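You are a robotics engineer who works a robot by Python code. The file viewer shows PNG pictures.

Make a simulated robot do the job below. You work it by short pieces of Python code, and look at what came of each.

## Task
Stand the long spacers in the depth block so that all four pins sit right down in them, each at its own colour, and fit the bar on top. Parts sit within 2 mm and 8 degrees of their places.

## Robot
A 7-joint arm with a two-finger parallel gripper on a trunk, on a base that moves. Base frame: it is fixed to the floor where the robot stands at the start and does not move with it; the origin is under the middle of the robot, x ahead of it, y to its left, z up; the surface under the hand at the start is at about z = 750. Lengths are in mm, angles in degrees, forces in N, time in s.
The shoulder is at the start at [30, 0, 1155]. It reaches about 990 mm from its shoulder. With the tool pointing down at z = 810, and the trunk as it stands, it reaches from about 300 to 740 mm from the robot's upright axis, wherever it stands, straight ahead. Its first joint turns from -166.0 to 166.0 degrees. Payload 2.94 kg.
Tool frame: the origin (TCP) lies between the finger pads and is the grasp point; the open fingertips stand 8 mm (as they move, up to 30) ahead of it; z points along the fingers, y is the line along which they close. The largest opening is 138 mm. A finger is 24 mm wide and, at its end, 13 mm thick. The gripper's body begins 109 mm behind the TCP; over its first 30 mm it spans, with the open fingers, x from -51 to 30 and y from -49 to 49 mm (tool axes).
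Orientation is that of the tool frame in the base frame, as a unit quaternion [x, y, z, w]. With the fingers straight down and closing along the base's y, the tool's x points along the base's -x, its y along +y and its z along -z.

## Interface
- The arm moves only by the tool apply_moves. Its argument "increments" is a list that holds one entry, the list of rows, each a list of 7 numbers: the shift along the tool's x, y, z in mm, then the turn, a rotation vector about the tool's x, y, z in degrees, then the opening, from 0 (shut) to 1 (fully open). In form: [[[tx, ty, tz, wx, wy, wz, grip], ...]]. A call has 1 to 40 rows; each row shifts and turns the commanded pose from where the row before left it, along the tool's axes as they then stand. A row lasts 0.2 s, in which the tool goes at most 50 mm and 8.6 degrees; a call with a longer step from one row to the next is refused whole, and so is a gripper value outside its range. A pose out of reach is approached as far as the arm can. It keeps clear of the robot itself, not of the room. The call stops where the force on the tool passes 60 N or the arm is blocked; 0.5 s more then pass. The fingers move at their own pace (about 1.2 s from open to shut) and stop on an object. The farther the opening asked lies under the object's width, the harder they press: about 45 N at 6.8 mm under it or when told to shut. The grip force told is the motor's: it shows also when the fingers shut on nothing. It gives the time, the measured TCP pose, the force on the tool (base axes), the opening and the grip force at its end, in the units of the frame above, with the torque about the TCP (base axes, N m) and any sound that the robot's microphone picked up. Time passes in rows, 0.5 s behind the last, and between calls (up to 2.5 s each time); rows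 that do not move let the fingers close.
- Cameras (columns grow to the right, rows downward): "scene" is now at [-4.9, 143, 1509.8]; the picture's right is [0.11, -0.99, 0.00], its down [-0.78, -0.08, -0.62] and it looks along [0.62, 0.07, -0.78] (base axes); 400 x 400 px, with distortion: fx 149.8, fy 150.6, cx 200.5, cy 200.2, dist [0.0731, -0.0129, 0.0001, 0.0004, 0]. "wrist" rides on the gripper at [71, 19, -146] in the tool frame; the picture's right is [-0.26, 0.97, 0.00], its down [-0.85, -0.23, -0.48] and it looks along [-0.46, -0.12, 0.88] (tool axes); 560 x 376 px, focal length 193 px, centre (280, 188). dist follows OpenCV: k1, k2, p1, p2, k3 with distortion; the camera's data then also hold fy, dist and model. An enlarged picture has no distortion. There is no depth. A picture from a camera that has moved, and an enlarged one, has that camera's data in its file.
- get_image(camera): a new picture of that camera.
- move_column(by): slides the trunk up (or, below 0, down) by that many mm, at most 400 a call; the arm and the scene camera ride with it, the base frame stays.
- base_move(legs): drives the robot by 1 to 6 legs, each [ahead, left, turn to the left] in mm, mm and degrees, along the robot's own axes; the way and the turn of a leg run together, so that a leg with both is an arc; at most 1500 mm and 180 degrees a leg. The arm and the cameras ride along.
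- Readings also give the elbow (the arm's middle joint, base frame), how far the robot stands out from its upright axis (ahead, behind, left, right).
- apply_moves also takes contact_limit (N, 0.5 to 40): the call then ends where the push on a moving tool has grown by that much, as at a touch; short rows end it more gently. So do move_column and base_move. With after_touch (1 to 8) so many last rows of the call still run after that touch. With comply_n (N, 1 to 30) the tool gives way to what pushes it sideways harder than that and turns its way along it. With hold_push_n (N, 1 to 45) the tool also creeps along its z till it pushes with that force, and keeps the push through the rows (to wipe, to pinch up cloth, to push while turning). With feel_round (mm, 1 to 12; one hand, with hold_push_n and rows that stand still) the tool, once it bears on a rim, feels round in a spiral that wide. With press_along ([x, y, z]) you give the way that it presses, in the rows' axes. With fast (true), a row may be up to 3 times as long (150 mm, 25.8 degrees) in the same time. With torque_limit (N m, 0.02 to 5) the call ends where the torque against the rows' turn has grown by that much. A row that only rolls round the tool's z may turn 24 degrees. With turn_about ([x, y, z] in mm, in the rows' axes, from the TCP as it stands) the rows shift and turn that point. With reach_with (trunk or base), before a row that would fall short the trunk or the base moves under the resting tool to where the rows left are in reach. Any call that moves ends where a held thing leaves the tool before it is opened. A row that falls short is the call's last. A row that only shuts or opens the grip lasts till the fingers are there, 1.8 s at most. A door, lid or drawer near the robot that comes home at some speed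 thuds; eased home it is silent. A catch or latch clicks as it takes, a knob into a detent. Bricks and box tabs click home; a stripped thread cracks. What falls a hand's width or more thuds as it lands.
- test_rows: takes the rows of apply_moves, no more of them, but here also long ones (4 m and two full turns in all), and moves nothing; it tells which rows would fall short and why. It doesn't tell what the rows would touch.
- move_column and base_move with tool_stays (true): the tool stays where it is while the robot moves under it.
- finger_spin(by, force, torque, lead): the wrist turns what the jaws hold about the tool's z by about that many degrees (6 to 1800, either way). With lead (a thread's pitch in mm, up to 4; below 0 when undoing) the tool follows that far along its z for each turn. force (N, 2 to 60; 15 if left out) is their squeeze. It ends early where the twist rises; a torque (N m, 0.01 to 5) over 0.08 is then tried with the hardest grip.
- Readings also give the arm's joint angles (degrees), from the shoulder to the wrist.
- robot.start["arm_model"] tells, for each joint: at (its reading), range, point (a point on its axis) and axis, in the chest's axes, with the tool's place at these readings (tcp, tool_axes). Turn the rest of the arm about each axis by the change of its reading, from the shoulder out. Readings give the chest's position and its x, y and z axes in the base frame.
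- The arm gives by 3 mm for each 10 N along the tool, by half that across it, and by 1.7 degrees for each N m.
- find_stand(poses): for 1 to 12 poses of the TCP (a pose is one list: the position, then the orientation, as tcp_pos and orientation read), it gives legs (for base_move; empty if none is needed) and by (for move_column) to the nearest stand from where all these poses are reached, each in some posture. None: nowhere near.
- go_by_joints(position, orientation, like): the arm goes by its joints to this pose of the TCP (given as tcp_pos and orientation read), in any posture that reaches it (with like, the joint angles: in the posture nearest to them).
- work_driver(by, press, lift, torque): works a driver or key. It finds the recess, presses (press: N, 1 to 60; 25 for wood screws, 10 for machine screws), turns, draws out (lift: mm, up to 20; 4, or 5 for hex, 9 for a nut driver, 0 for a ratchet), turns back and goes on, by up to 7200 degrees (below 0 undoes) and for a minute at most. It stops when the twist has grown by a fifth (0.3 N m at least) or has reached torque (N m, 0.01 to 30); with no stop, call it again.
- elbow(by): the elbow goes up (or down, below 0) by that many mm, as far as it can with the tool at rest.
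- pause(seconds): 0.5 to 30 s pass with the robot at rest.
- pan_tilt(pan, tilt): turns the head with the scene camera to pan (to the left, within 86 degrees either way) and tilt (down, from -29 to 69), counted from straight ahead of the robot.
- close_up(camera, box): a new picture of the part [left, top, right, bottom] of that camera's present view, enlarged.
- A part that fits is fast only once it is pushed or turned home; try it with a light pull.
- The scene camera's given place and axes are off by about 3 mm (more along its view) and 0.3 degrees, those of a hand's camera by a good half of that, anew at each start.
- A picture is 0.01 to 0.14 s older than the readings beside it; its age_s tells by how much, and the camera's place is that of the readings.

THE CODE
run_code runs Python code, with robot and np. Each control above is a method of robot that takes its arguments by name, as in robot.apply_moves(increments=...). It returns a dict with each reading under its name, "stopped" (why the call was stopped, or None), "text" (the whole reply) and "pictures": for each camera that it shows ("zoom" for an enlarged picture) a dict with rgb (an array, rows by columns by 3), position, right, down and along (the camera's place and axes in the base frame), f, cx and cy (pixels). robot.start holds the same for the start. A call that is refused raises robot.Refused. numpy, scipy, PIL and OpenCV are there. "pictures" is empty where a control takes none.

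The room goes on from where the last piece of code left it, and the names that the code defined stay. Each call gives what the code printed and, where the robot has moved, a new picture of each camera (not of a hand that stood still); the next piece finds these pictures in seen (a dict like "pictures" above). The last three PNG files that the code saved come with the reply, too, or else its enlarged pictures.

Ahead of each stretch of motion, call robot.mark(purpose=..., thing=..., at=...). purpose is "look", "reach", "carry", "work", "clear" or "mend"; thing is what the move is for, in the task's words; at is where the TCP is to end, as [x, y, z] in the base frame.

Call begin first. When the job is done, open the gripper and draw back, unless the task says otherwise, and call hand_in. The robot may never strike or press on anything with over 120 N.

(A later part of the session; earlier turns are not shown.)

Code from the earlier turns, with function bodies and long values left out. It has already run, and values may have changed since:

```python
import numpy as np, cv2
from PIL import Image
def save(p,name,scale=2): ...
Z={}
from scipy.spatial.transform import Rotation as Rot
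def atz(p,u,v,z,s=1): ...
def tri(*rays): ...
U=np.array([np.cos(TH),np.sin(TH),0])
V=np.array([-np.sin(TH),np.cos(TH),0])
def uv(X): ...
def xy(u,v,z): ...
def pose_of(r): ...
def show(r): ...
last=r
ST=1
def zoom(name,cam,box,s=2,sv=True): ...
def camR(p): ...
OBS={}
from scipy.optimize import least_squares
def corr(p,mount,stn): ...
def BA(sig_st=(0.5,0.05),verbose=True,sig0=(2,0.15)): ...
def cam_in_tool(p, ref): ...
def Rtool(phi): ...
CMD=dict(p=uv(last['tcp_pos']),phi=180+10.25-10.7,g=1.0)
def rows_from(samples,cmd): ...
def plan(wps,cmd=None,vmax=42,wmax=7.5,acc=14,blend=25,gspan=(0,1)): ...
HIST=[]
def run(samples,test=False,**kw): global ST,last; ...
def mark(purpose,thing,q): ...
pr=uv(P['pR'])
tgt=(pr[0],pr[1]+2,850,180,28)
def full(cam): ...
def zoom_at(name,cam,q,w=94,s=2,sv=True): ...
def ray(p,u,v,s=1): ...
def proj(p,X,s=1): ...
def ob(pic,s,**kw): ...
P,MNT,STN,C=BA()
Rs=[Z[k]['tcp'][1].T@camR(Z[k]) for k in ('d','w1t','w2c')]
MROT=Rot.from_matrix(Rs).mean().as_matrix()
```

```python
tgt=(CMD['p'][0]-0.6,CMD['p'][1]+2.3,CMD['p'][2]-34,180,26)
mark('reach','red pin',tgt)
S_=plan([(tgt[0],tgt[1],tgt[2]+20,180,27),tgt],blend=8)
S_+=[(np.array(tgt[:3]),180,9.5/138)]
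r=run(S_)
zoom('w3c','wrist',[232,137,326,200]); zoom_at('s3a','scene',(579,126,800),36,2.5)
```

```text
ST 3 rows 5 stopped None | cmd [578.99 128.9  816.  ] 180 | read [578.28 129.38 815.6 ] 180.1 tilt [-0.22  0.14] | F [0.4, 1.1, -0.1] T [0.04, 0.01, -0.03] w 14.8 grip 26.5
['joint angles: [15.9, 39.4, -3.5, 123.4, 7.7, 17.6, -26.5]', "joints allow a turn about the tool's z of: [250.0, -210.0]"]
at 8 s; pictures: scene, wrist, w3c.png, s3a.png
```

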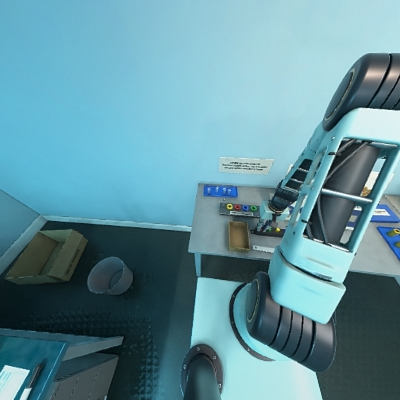

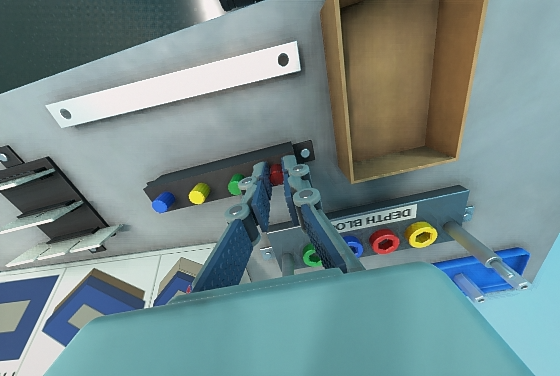

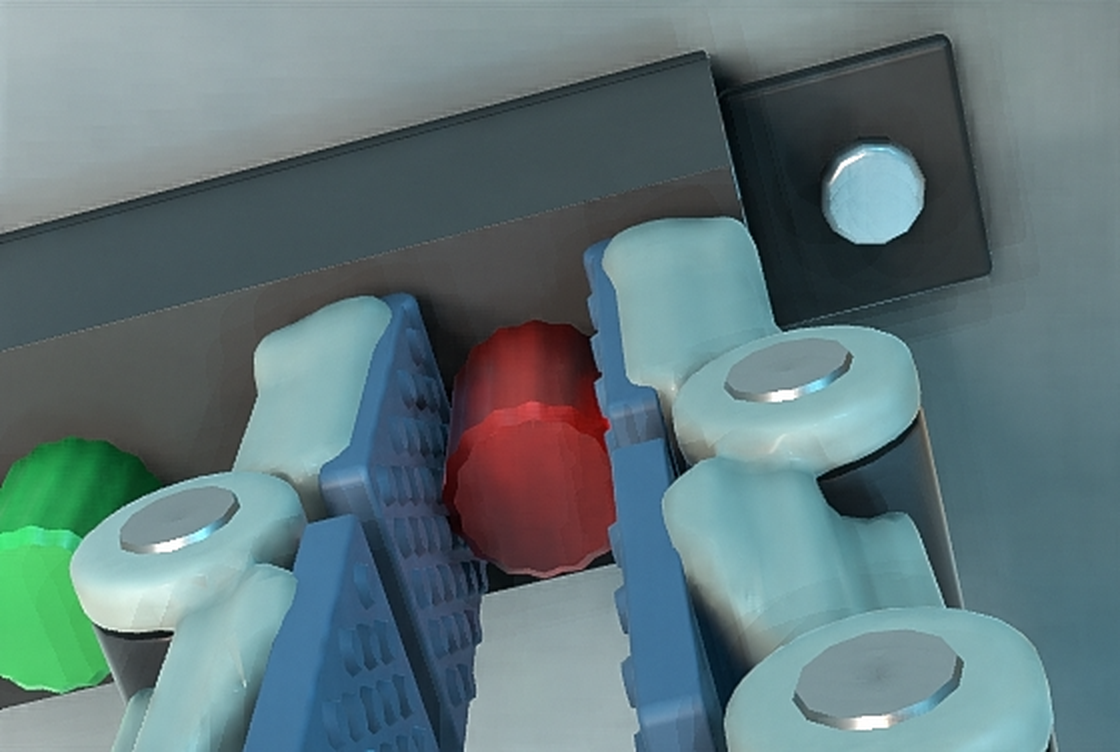

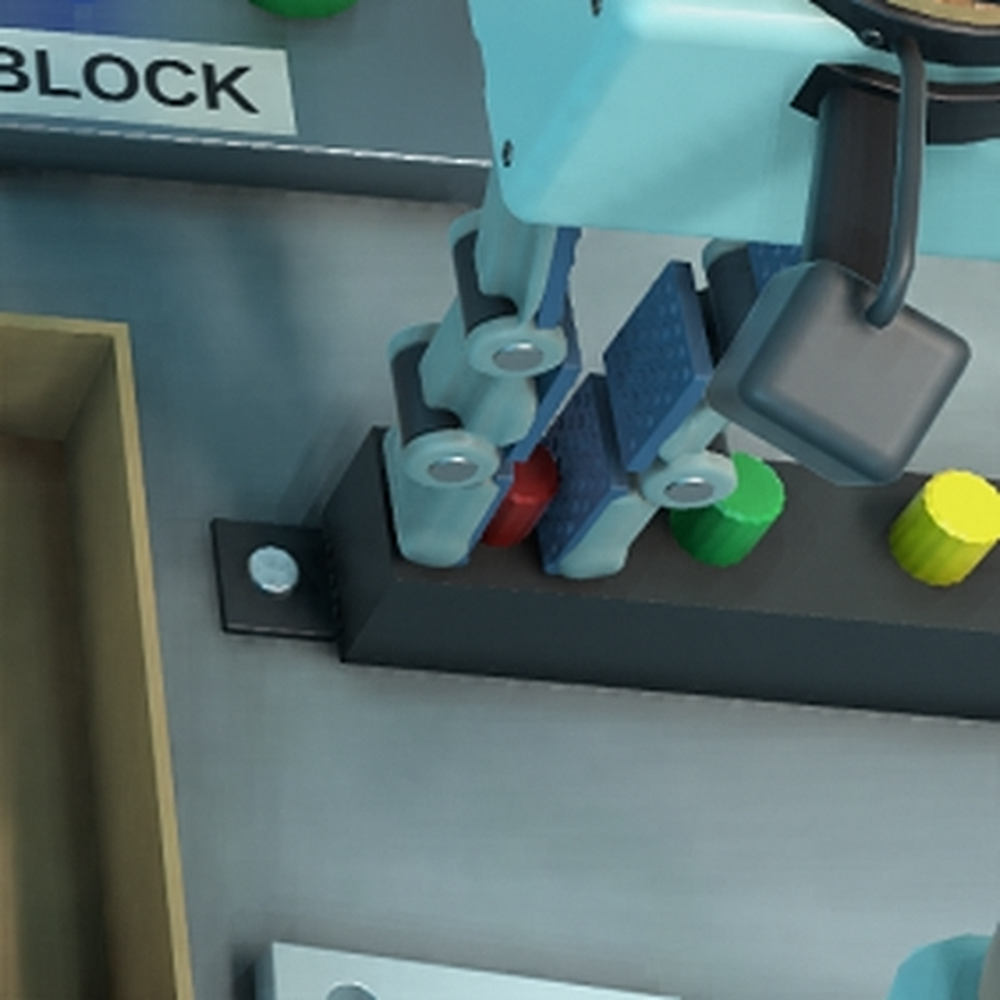

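```python
zoom('w3d','wrist',[40,20,320,208],sv=False); zoom('w3e','wrist',[290,160,540,328],sv=False)
G_PIN=9.5
tgt=(*CMD['p'][:2],CMD['p'][2]+50,180,G_PIN)
mark('carry','red pin',tgt)
r=run(plan([tgt]))
zoom('w4c','wrist',[232,130,326,193]); zoom_at('s4a','scene',(579,126,825),36,2.5)
```

```text
ST 4 rows 4 stopped None | cmd [578.99 128.9  866.  ] 180.0 | read [579.1  129.43 866.3 ] 180.1 tilt [-0.22  0.14] | F [0.2, 0.4, 0.3] T [0.01, -0.02, 0.02] w 14.8 grip 26.3
['joint angles: [14.8, 31.8, -4.9, 124.4, 6.6, 24.4, -25.6]', "joints allow a turn about the tool's z of: [250.0, -210.0]"]
at 9 s; pictures: scene, wrist, w4c.png, s4a.png
```

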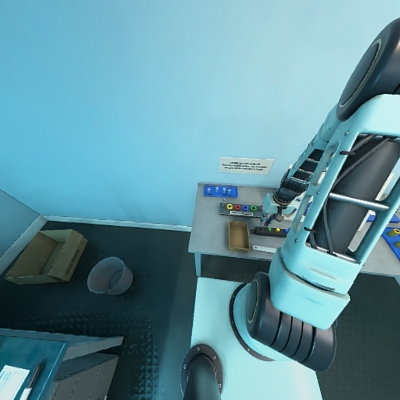

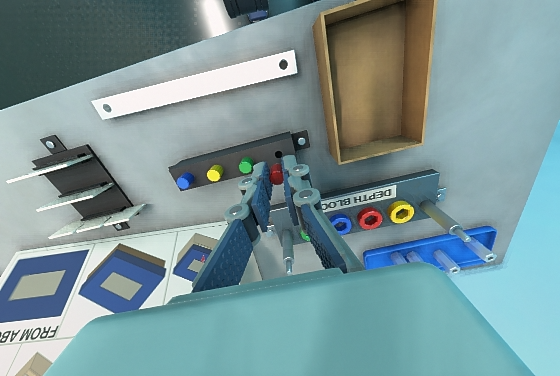

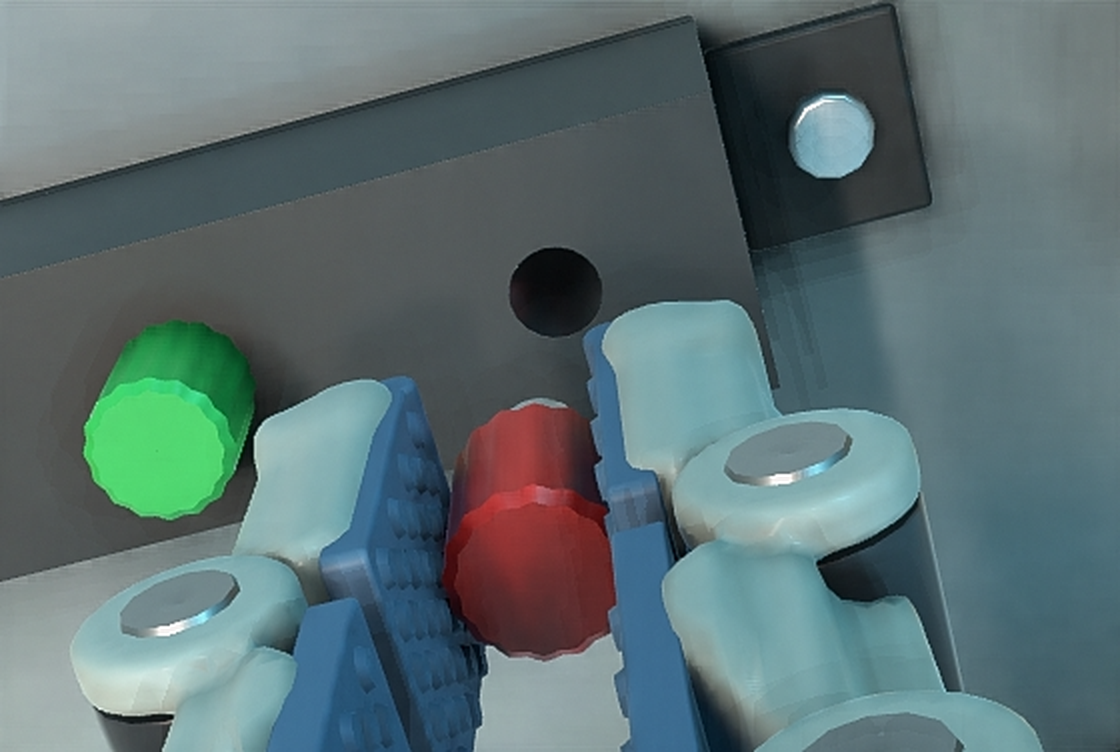

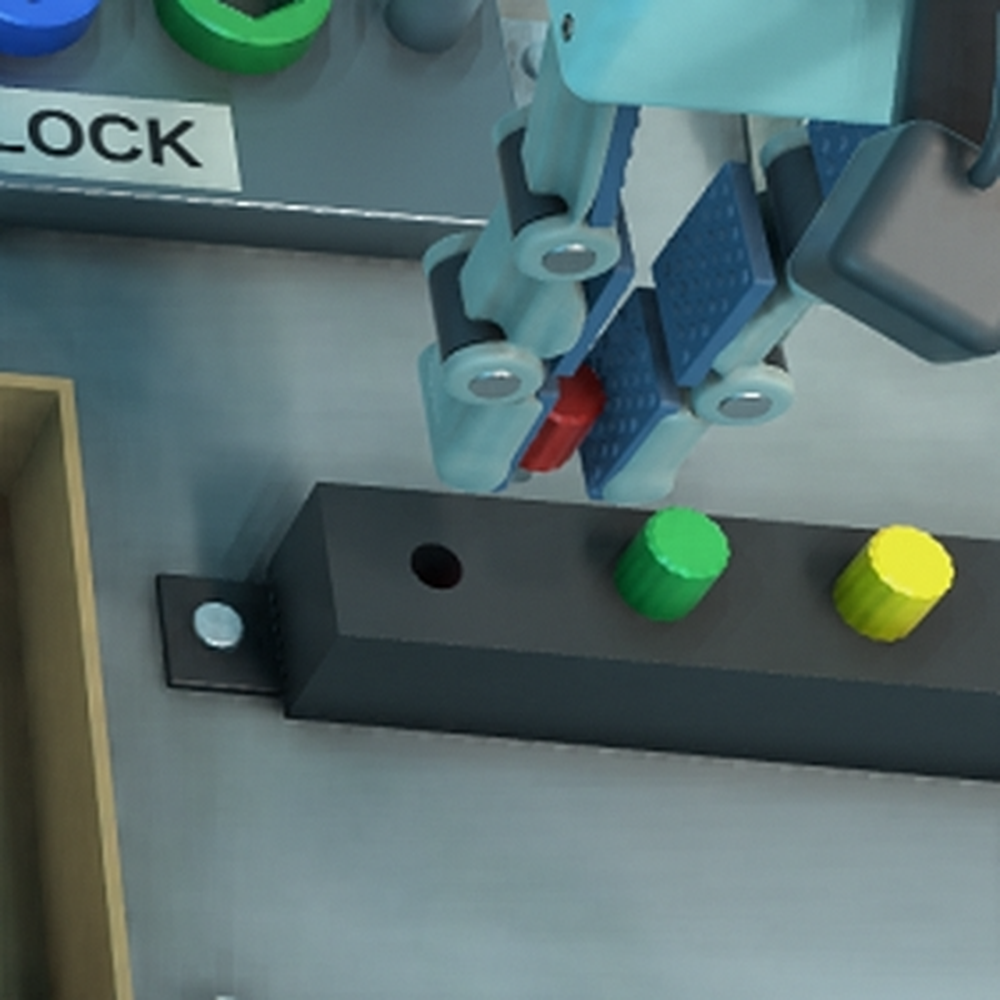

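```python
def crop(p,c,hw,out=300,gain=None):
    im=p['rgb'].astype(np.float32); M=np.array([[out/(2*hw),0,-(c[0]-.5-hw)*out/(2*hw)],[0,out/(2*hw),-(c[1]-.5-hw)*out/(2*hw)]])
    o=cv2.warpAffine(im,M,(out,out),flags=cv2.INTER_CUBIC)
    if gain: o=(o-gain[0])/(gain[1]-gain[0])*255
    return np.clip(o,0,255).astype(np.uint8)
rowsI=[]
for k,hw in (('w1t',16),('s1t',11),('a',11)):
    rowsI.append(np.hstack([crop(Z[k],proj(C[k],P[n]),hw,gain=(20,150)) for n in ('s1','s2','s3','s4')]))
Image.fromarray(np.vstack(rowsI)).save('bores.png')
p=zoom('w4z','wrist',[262,156,294,178],2)
p=zoom('s4z','scene',[270,214,282,226],2)
```

```text
at 9 s; pictures: bores.png, w4z.png, s4z.png
```

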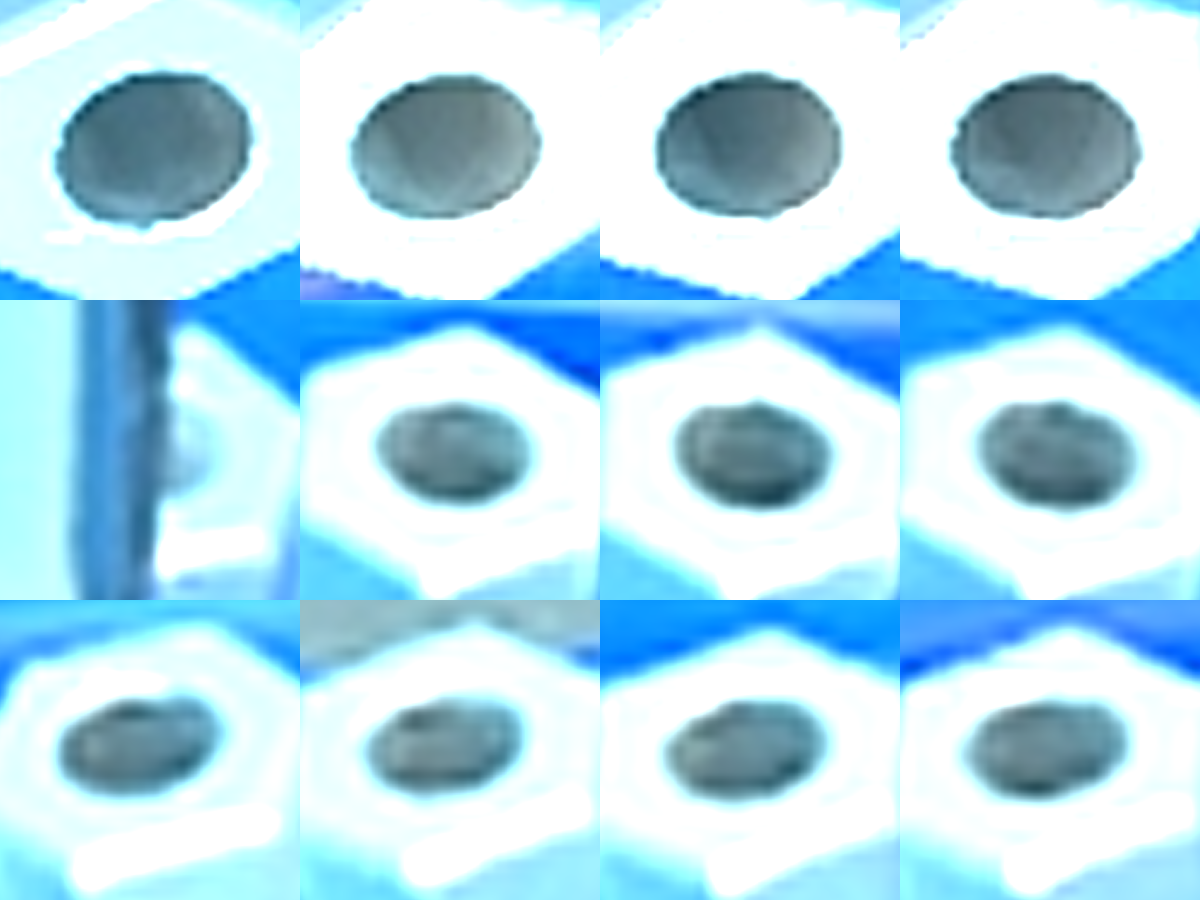

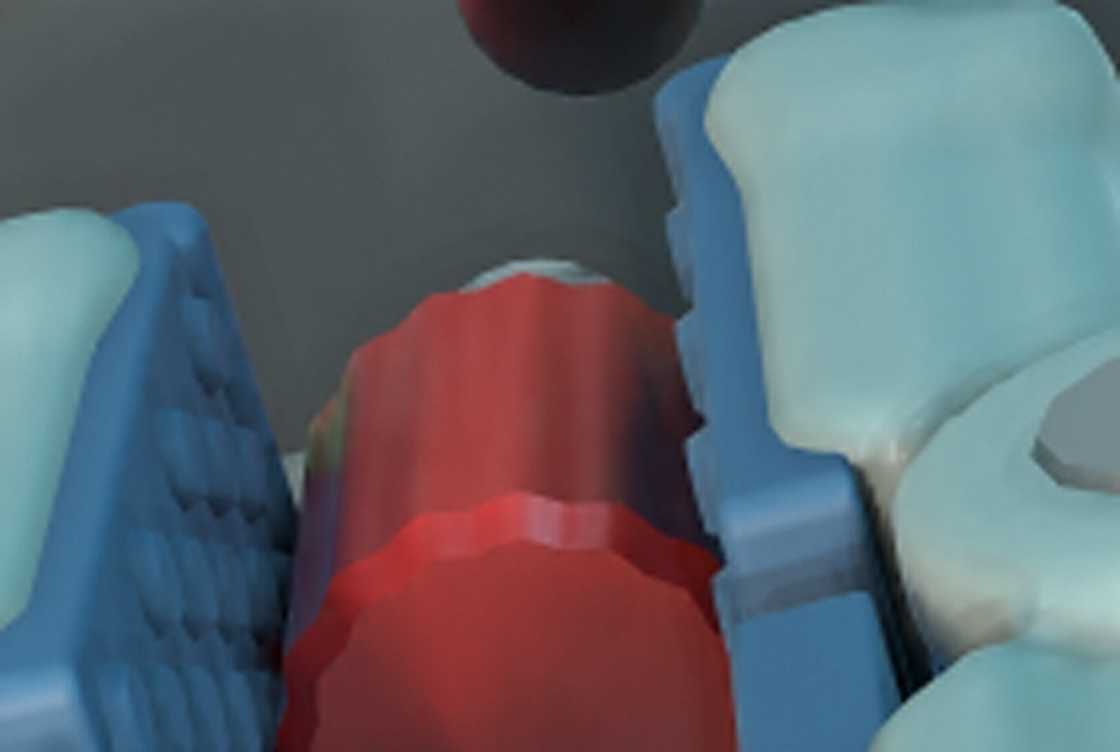

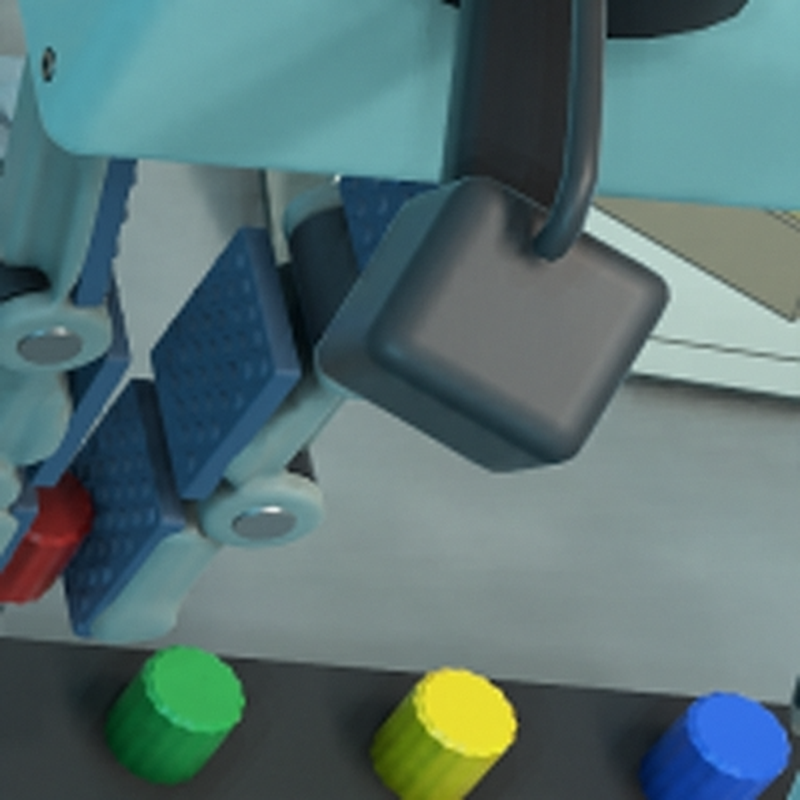

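```python
zoom('w4d','wrist',[80,25,320,186],sv=False); zoom('w4e','wrist',[270,160,520,328],sv=False)
print(uv(P['sgL']),uv(P['sgR']),[uv(P[n]) for n in ('s1','s2','s3','s4')])
tgt=(846,330,945,180,G_PIN)
mark('carry','red pin',tgt)
r=run(plan([(640,175,930,180,G_PIN),tgt],blend=80))
zoom_at('w5t','wrist',(840,345,794),110)
zoom_at('s5t','scene',(840,340,850),50,2.5)
```

```text
[921.69 360.36 860.9 ] [922.47  59.76 859.82] [array([832.21, 410.43, 793.79]), array([849.48, 359.81, 793.82]), array([840.22, 312.46, 794.53]), array([834.48, 283.21, 794.14])]
ST 5 rows 12 stopped None | cmd [846. 330. 945.] 180.0 | read [844.86 329.47 943.9 ] 180.0 tilt [-0.22  0.14] | F [-0.1, -0.8, 0.1] T [-0.01, 0.02, 0.01] w 14.8 grip 26.0
['joint angles: [-9.4, 53.9, -5.0, 62.5, 4.6, 64.0, 3.9]', "joints allow a turn about the tool's z of: [190.0, -200.0]"]
at 12 s; pictures: scene, wrist, w5t.png, s5t.png
```

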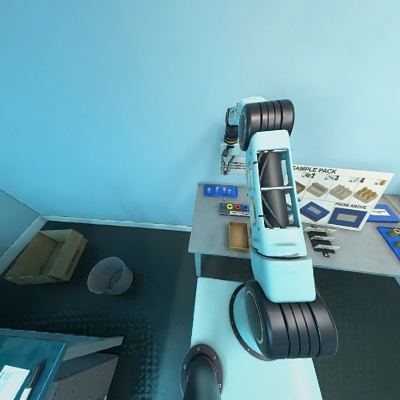

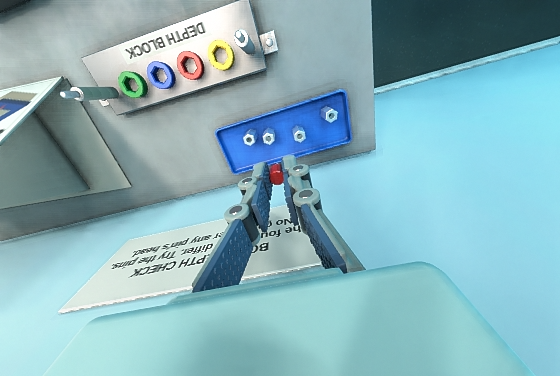

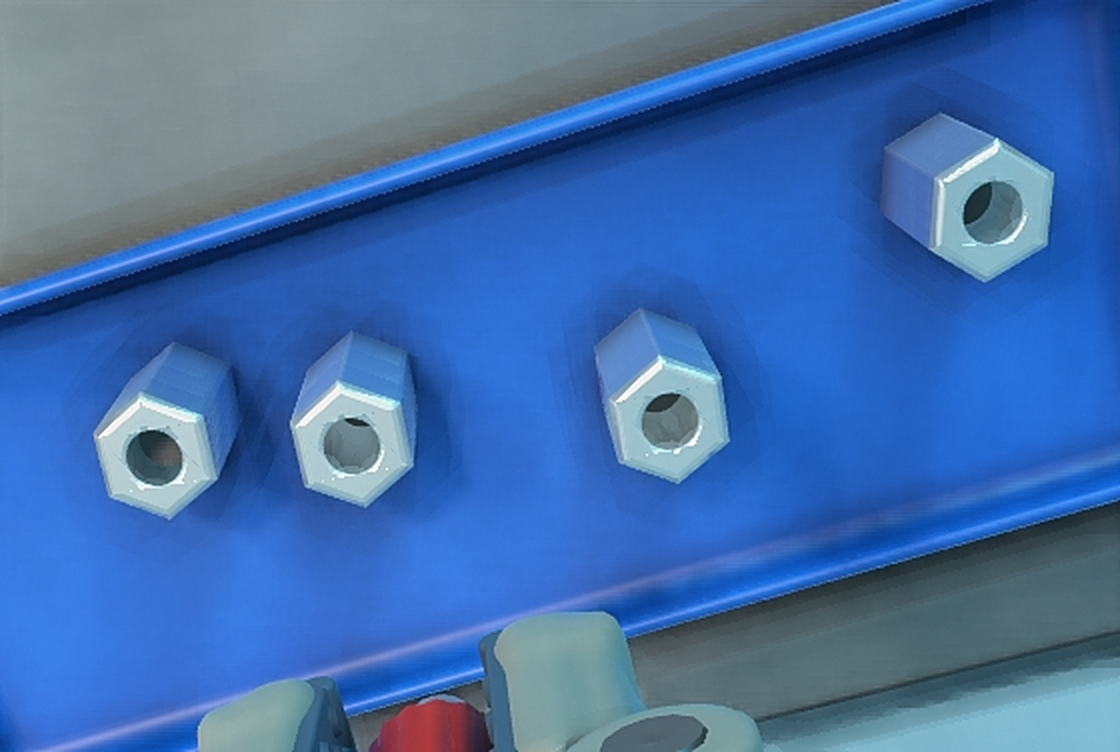

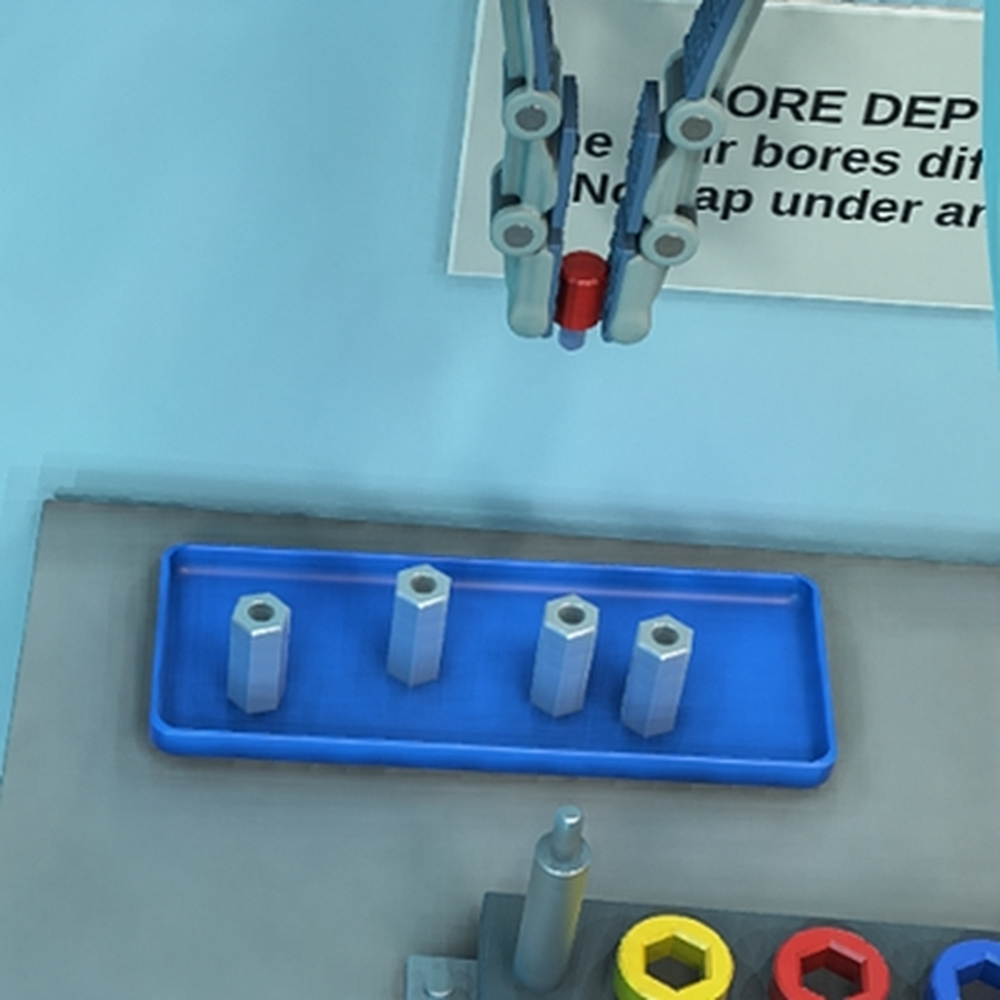

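```python
zoom_at('w5a','wrist',(838,297,794),94,sv=False); zoom_at('w5b','wrist',(840,385,794),94,sv=False)
zoom('w5k','wrist',[105,20,265,127]); zoom_at('s5p','scene',(846,328,908),33,2.5)
ob('w5t',2,s1=(992,212),s2=(670,422),s3=(352,446),s4=(155,457))
ob('s5t',2.5,s1=(260,612),s2=(424,584),s3=(572,615),s4=(664,636),tL=(568,815),kY=(675,956),sgL=(448,273),tbk=(45,502))
ims=[]
for k,n in (('w5a','s4'),('w5a','s3'),('w5b','s2'),('w5b','s1')):
    o,d_=ray(Z['w5t'],*OBS[n]['w5t']); c_=proj(Z[k],o+d_*300)
    ims.append(crop(Z[k],c_,24,out=400,gain=(0,200)))
Image.fromarray(np.vstack([np.hstack(ims[:2]),np.hstack(ims[2:])])).save('bores.png')
```

```text
at 12 s; pictures: w5k.png, s5p.png, bores.png
```

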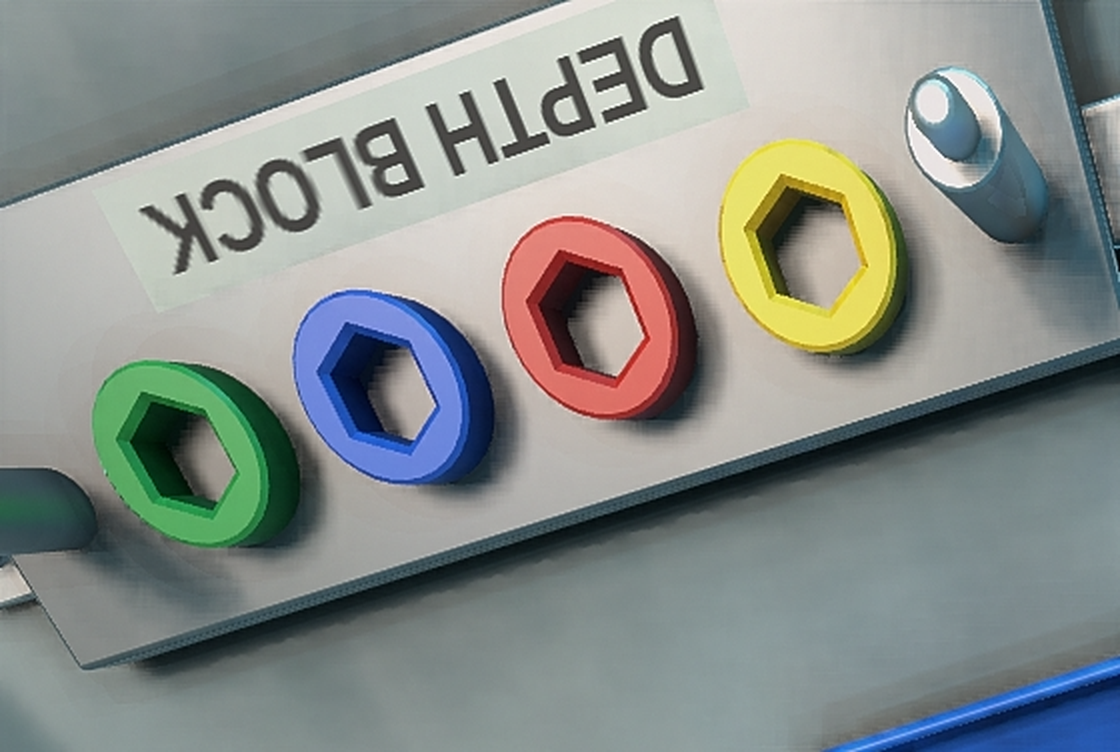

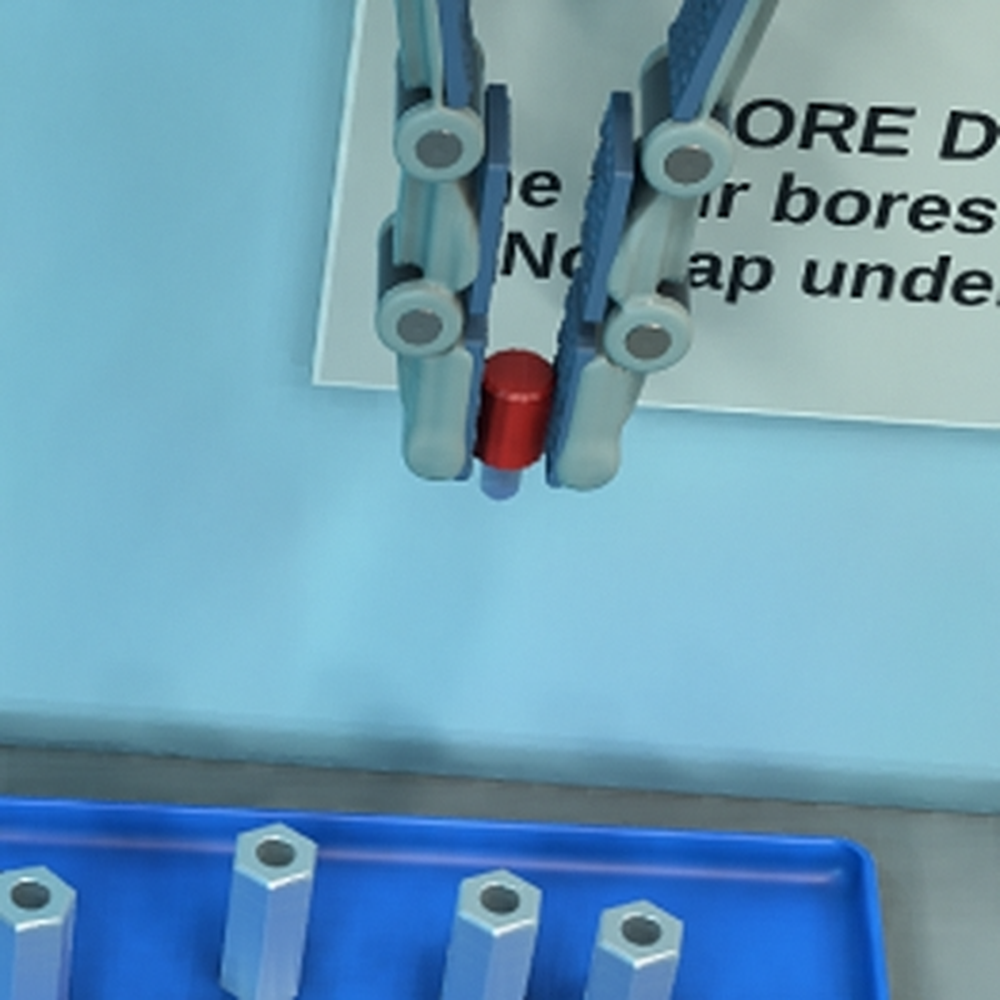

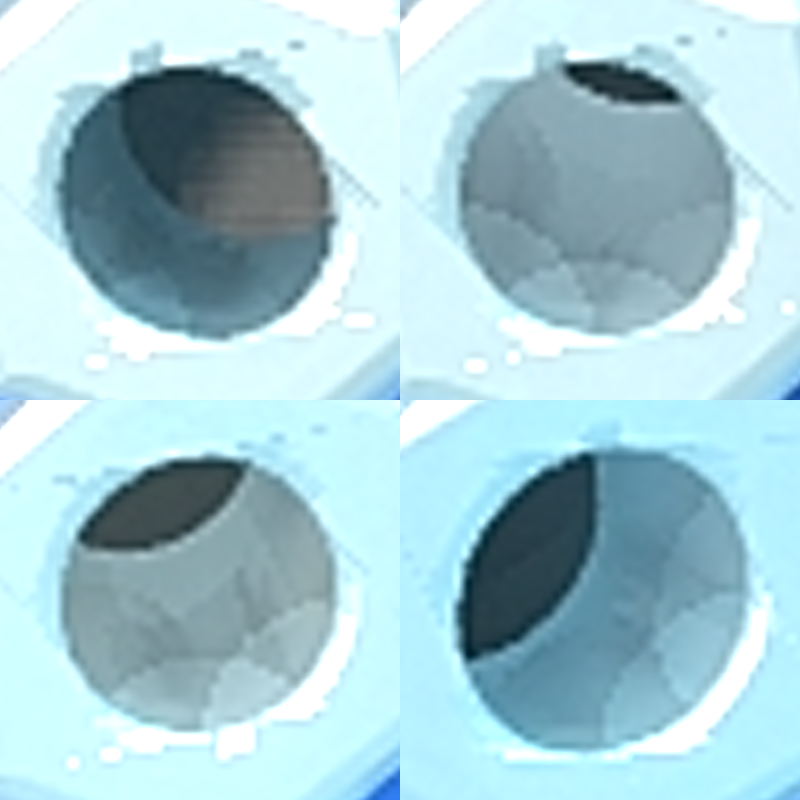

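```python
ob('w5k',2,tL=(932,103),kY=(808,246),kR=(590,318),kB=(381,387),kG=(181,454),lb1=(748,106),lb2=(158,312))
ob('s5p',2.5,s1=(29,895),s2=(275,853),s3=(499,899),s4=(641,930),sgL=(313,385))
P,MNT,STN,C=BA()
def fitcirc(Q):
    A=np.c_[2*Q,np.ones(len(Q))]; s=np.linalg.lstsq(A,(Q**2).sum(1),rcond=None)[0]; return s[:2],np.sqrt(s[2]+s[:2]@s[:2])
data={'s4':('w5a',(0,0),[(58,195),(120,88),(190,65),(280,110),(332,215),(300,305),(215,340),(100,295)],[(125,140),(160,195),(210,228),(260,240)]),
's3':('w5a',(400,0),[(458,200),(490,110),(560,64),(680,95),(736,200),(700,300),(610,335),(500,295)],[(575,85),(610,100),(650,105)]),
's2':('w5b',(0,400),[(60,610),(80,535),(200,455),(290,485),(338,580),(290,690),(190,732),(90,695)],[(110,551),(160,545),(210,515),(240,480)]),
's1':('w5b',(400,400),[(456,620),(500,510),(600,450),(700,470),(748,570),(700,700),(590,752),(490,715)],[(597,500),(585,560),(540,625),(490,655)])}
for n,(k,off,rim,arc) in data.items():
    o,d_=ray(Z['w5t'],*OBS[n]['w5t']); c_=proj(Z[k],o+d_*300)
    px=lambda q:(c_[0]+(q[0]-off[0]-200)*48/400,c_[1]+(q[1]-off[1]-200)*48/400)
    zt=794
    cen,rad=fitcirc(np.array([atz(C[k],*px(q),zt)[:2] for q in rim])); D=[]
    for q in arc:
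        o,d_=ray(C[k],*px(q)); A=d_[:2]@d_[:2]; B=2*d_[:2]@(o[:2]-cen); Cc=(o[:2]-cen)@(o[:2]-cen)-rad**2
        t=(-B+np.sqrt(B*B-4*A*Cc))/(2*A); D.append(zt-(o+t*d_)[2])
    print(n,uv([*cen,zt]),'dia %.2f'%(2*rad),'depth',np.round(D,1),'BA',uv(P[n]))
# red pin from the scene view
o_=C['w5t']['position']; print('cam',uv(o_))
for nm,(u_,v_) in dict(top=(518,373),headbot=(508,446),tip=(500,487)).items():
    o,d_=ray(C['s5p'],u_,v_,2.5); uu=uv(o_)[0]+70.9; t=(uu-o@U)/(d_@U); print(nm,uv(o+t*d_))
```

```text
mount {'wrist': array([-0.26,  0.45, -1.45, -0.07,  0.01, -0.01]), 'scene': array([-0.3 ,  2.88,  8.06, -0.17,  0.16,  0.21])} base0 [-1.23  0.28  0.03 -0.02  0.01  0.01]
(0, 'scene') [ 0.24  0.13 -0.02 -0.01 -0.01 -0.01]
(0, 'wrist') [-0.32 -0.11  0.1  -0.05  0.06  0.02]
(1, 'scene') [-0.13  0.   -0.01  0.02 -0.    0.  ]
(1, 'wrist') [ 0.69  0.36  0.03  0.04 -0.08  0.03]
(2, 'scene') [ 0.1  -0.05 -0.12 -0.01  0.02  0.01]
(2, 'wrist') [ 0.01 -0.52 -0.23  0.05 -0.01 -0.04]
(5, 'scene') [-0.15 -0.11 -0.   -0.    0.01 -0.01]
(5, 'wrist') [-0.33  0.26  0.25 -0.03  0.03 -0.01]
a rms 0.34 []
b rms 0.58 []
c rms 0.42 []
d rms 0.48 []
e rms 0.72 []
h rms 0.63 []
j rms 0.51 []
k rms 1.97 [('tbk', 2.8)]
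s1b rms 0.46 []
s1h rms 0.44 []
s1s rms 0.43 []
s1t rms 0.54 []
s2a rms 0.58 [('pR', 1.5)]
s5p rms 0.44 []
s5t rms 0.84 [('kY', 1.7)]
w1b rms 0.69 [('kG', 1.5)]
w1p rms 0.35 []
w1r rms 0.31 []
w1s rms 0.51 []
w1t rms 0.55 []
w2b rms 0.44 []
w2c rms 0.16 []
w2d rms 0.35 []
w2e rms 1.02 [('tL', 2.7)]
w5k rms 0.60 []
w5t rms 0.15 []
s4 [835.08 282.16 794.  ] dia 8.47 depth [12.5 12.6 12.6 12.3] BA [835.1  282.2  793.18]
s3 [841.14 311.54 794.  ] dia 8.55 depth [29.8 30.1 30.1] BA [841.34 311.5  793.06]
s2 [850.03 358.72 794.  ] dia 8.50 depth [24.  24.3 24.7 24.6] BA [850.43 358.85 792.8 ]
s1 [833.13 409.65 794.  ] dia 8.47 depth [18.8 18.7 18.3 18.1] BA [833.36 409.86 792.63]
cam [ 774.5   347.78 1089.94]
top [845.4  325.58 932.48]
headbot [845.4  325.17 914.47]
tip [845.4  325.39 904.05]
at 12 s; pictures: none, as the robot has not moved
```

```python
for k in ('w2c','w3c','w4c','w5t'):
    p=Z[k]; print(k,uv(p['position']),Rot.from_matrix(Rtool(180).T@camR(p)@MROT.T).as_rotvec(degrees=True))
for h_ in HIST: print(h_['st'],h_['cmd']['p'],uv(h_['r']['tcp_pos']))
from scipy import ndimage as ndi
def getC(k):
    return C[k] if k in C else corr(Z[k],MNT[Z[k]['cam']],STN.get((Z[k]['st'],Z[k]['cam']),np.zeros(6)))
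def ortho(cam,c,hw,ppm=12):
    """top view at height c[2]; picture right = -v, picture up = +u"""
    n=int(2*hw*ppm); g_=(np.arange(n)+.5)/ppm-hw
    uu=c[0]-g_[:,None]+0*g_[None,:]; vv=c[1]-g_[None,:]+0*g_[:,None]
    X=uu[...,None]*U+vv[...,None]*V+np.array([0,0,c[2]])
    q=proj(cam,X)-0.5
    return cv2.remap(cam['rgb'],q[...,0].astype(np.float32),q[...,1].astype(np.float32),cv2.INTER_CUBIC)
def sample(cam,Q):
    X=Q[...,0:1]*U+Q[...,1:2]*V+Q[...,2:3]*np.array([0,0,1.]); q=proj(cam,X)-0.5
    im=cam['rgb'].astype(float)
    return np.stack([ndi.map_coordinates(im[...,j],[q[...,1],q[...,0]],order=1,cval=np.nan) for j in range(3)],-1)
def edges(cam,pts,nrm,z,span):
    t=np.arange(-span,span+1e-6,0.04)
    Q=pts[:,None,:]+nrm[:,None,:]*t[None,:,None]; Q=np.concatenate([Q,np.full(Q.shape[:2]+(1,),z)],-1)
    s=sample(cam,Q); g_=np.linalg.norm(ndi.gaussian_filter1d(s,3,axis=1,order=1,mode='nearest'),axis=-1)
    g_=np.nan_to_num(g_); j=g_.argmax(1); ok=(j>1)&(j<len(t)-2)
    return pts+nrm*t[j][:,None],g_.max(1)*ok
def fit_circle(cam,c,r,span=1.2,arc=(0,360),fixr=False,it=3):
    c=np.array(c,float); x=np.array([c[0],c[1],r])
    for i_ in range(it):
        a_=np.radians(np.linspace(arc[0],arc[1],90,endpoint=False)); n_=np.c_[np.cos(a_),np.sin(a_)]
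        E,w=edges(cam,x[:2]+x[2]*n_,n_,c[2],span if i_==0 else max(span*0.55**i_,0.4)); m=w>0.25*np.median(w[w>0])
        f_=lambda y:np.r_[np.linalg.norm(E[m]-y[:2],axis=1)-y[2],(y[2]-r)*(30 if fixr else 0)]
        s=least_squares(f_,x,loss='cauchy',f_scale=0.08); x=s.x
    e_=f_(x)[:-1]
    return np.array([x[0],x[1],c[2]]),x[2],float(np.median(abs(e_))),int((abs(e_)<0.15).sum())
def fit_hex(cam,c,ap,ang,sides=range(6),span=1.0,it=3,fix=False):
    """ap: half across flats; ang: direction of a corner from +u"""
    x=np.array([c[0],c[1],ap,ang],float)
    for i_ in range(it):
        pts=[];nr=[];sid=[]
        for k in sides:
            a_=np.radians(x[3]+30+60*k); n_=np.array([np.cos(a_),np.sin(a_)]); t_=np.array([-n_[1],n_[0]])
            for s_ in np.linspace(-0.45,0.45,15)*x[2]: pts.append(x[:2]+n_*x[2]+t_*s_); nr.append(n_); sid.append(k)
        E,w=edges(cam,np.array(pts),np.array(nr),c[2],span if i_==0 else max(span*0.55**i_,0.35)); m=w>0; sid=np.array(sid)
        def f_(y):
            a_=np.radians(y[3]+30+60*sid[m]); return np.r_[(E[m,0]-y[0])*np.cos(a_)+(E[m,1]-y[1])*np.sin(a_)-y[2],(y[:2]-np.array(c[:2]))*(30 if fix else 0)]
        x=least_squares(f_,x,loss='cauchy',f_scale=0.08).x
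    e_=f_(x)[:-2]
    return np.array([x[0],x[1],c[2]]),x[2],x[3],float(np.median(abs(e_)))
ims=[]; SP={}
for n,k in (('s1','w5b'),('s2','w5b'),('s3','w5a'),('s4','w5a')):
    cam=getC(k); c_=uv(P[n]); c_[2]=793
    cc,rr,e_,ni=fit_circle(cam,c_,4.25); hx=fit_hex(cam,cc,8.7,-13 if n=='s1' else -9,sides=[-1,0,1] if n in('s1','s2') else [-2,-1,0],fix=True)
    print(n,cc,rr,e_,ni,hx); SP[n]=(cc,hx[2])
    im=ortho(cam,cc,15,14).copy()
    pl=[(210-14*hx[1]/np.cos(np.pi/6)*np.sin(np.radians(hx[2]+60*j)),210-14*hx[1]/np.cos(np.pi/6)*np.cos(np.radians(hx[2]+60*j))) for j in range(6)]
    cv2.polylines(im,[np.int32(np.round(np.array(pl)*8))],True,(255,0,0),1,cv2.LINE_AA,3); ims.append(im)
Image.fromarray(np.vstack([np.hstack(ims[:2]),np.hstack(ims[2:])])).save('hex.png')
ims=[]
for n in ('kY','kR','kB','kG'):
    cam=getC('w5k'); c_=uv(P[n]); print(n,c_,fit_circle(cam,c_,17,span=1.5),fit_hex(cam,c_,10.7,0,span=0.9),fit_hex(cam,c_-[0,0,2],9.2,0,sides=[-3,-2],span=0.9,fix=True)); ims.append(ortho(cam,c_,21,10))
Image.fromarray(np.vstack([np.hstack(ims[:2]),np.hstack(ims[2:])])).save('sock.png')
```

```text
w2c [508.55 146.02 995.5 ] [-0.1   0.18 -0.07]
w3c [507.54 147.12 960.8 ] [-0.2   0.28 -0.07]
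w4c [ 507.63  147.62 1011.  ] [-0.14  0.26 -0.04]
w5t [ 775.12  347.63 1088.2 ] [-0.03  0.17  0.05]
2 [579.59 126.6  850.  ] [579.77 127.06 851.7 ]
3 [578.99 128.9  816.  ] [578.28 129.38 815.6 ]
4 [578.99 128.9  866.  ] [579.1  129.43 866.3 ]
5 [846. 330. 945.] [844.86 329.47 943.9 ]
s1 [833.34 409.88 793.  ] 4.261475392408229 0.03536341886128325 90 (array([833.34, 409.88, 793.  ]), np.float64(8.255053483625353), np.float64(-13.639402452937409), 0.04807700392796832)
s2 [850.3  358.79 793.  ] 4.264432313133756 0.0370445037460434 90 (array([850.3 , 358.79, 793.  ]), np.float64(8.332393537549283), np.float64(-4.449163379369156), 0.04819626257402021)
s3 [841.31 311.42 793.  ] 4.28743882069022 0.038692160742261894 87 (array([841.31, 311.42, 793.  ]), np.float64(8.373876153462215), np.float64(-4.6197549293044275), 0.04806728981200514)
s4 [835.21 281.99 793.  ] 4.263131415665177 0.035790749167457836 90 (array([835.21, 281.99, 793.  ]), np.float64(8.339377862373054), np.float64(-6.422283868829508), 0.07479982843674016)
kY [719.86 279.36 776.3 ] (array([720.22, 279.3 , 776.3 ]), np.float64(16.93535074311388), 0.04705876277418852, 84) (array([720.  , 279.07, 776.3 ]), np.float64(10.39951363987218), np.float64(-0.3688961185058184), 0.03265621182326317) (array([719.86, 279.36, 774.3 ]), np.float64(9.14302730054083), np.float64(-0.35516397503217945), 0.08472069973106944)
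kR [719.46 233.24 776.09] (array([719.89, 233.19, 776.09]), np.float64(16.957336703961346), 0.03345473641262764, 83) (array([719.7 , 232.77, 776.09]), np.float64(10.415597665939229), np.float64(-0.28972497032092465), 0.03752690447763207) (array([719.46, 233.24, 774.09]), np.float64(9.218187098452947), np.float64(-1.7559573619928142), 0.10966554203068313)
kB [719.2  187.48 776.47] (array([719.68, 187.25, 776.47]), np.float64(16.96574009802435), 0.05110940300281186, 80) (array([719.49, 186.7 , 776.47]), np.float64(10.4049265728746), np.float64(-0.2845279256996545), 0.03769391351404394) (array([719.2 , 187.48, 774.47]), np.float64(9.296370760719462), np.float64(-0.2519094233690427), 0.09658062088419861)
kG [719.   141.33 776.44] (array([719.38, 141.16, 776.44]), np.float64(16.967894135125515), 0.07408827732618839, 75) (array([719.22, 140.43, 776.44]), np.float64(10.424076446185204), np.float64(-0.38516876837253755), 0.039286812810217064) (array([719.  , 141.33, 774.44]), np.float64(10.164629892315904), np.float64(-0.3986826309650385), 0.09824988502118082)
at 12 s; pictures: hex.png, sock.png
```

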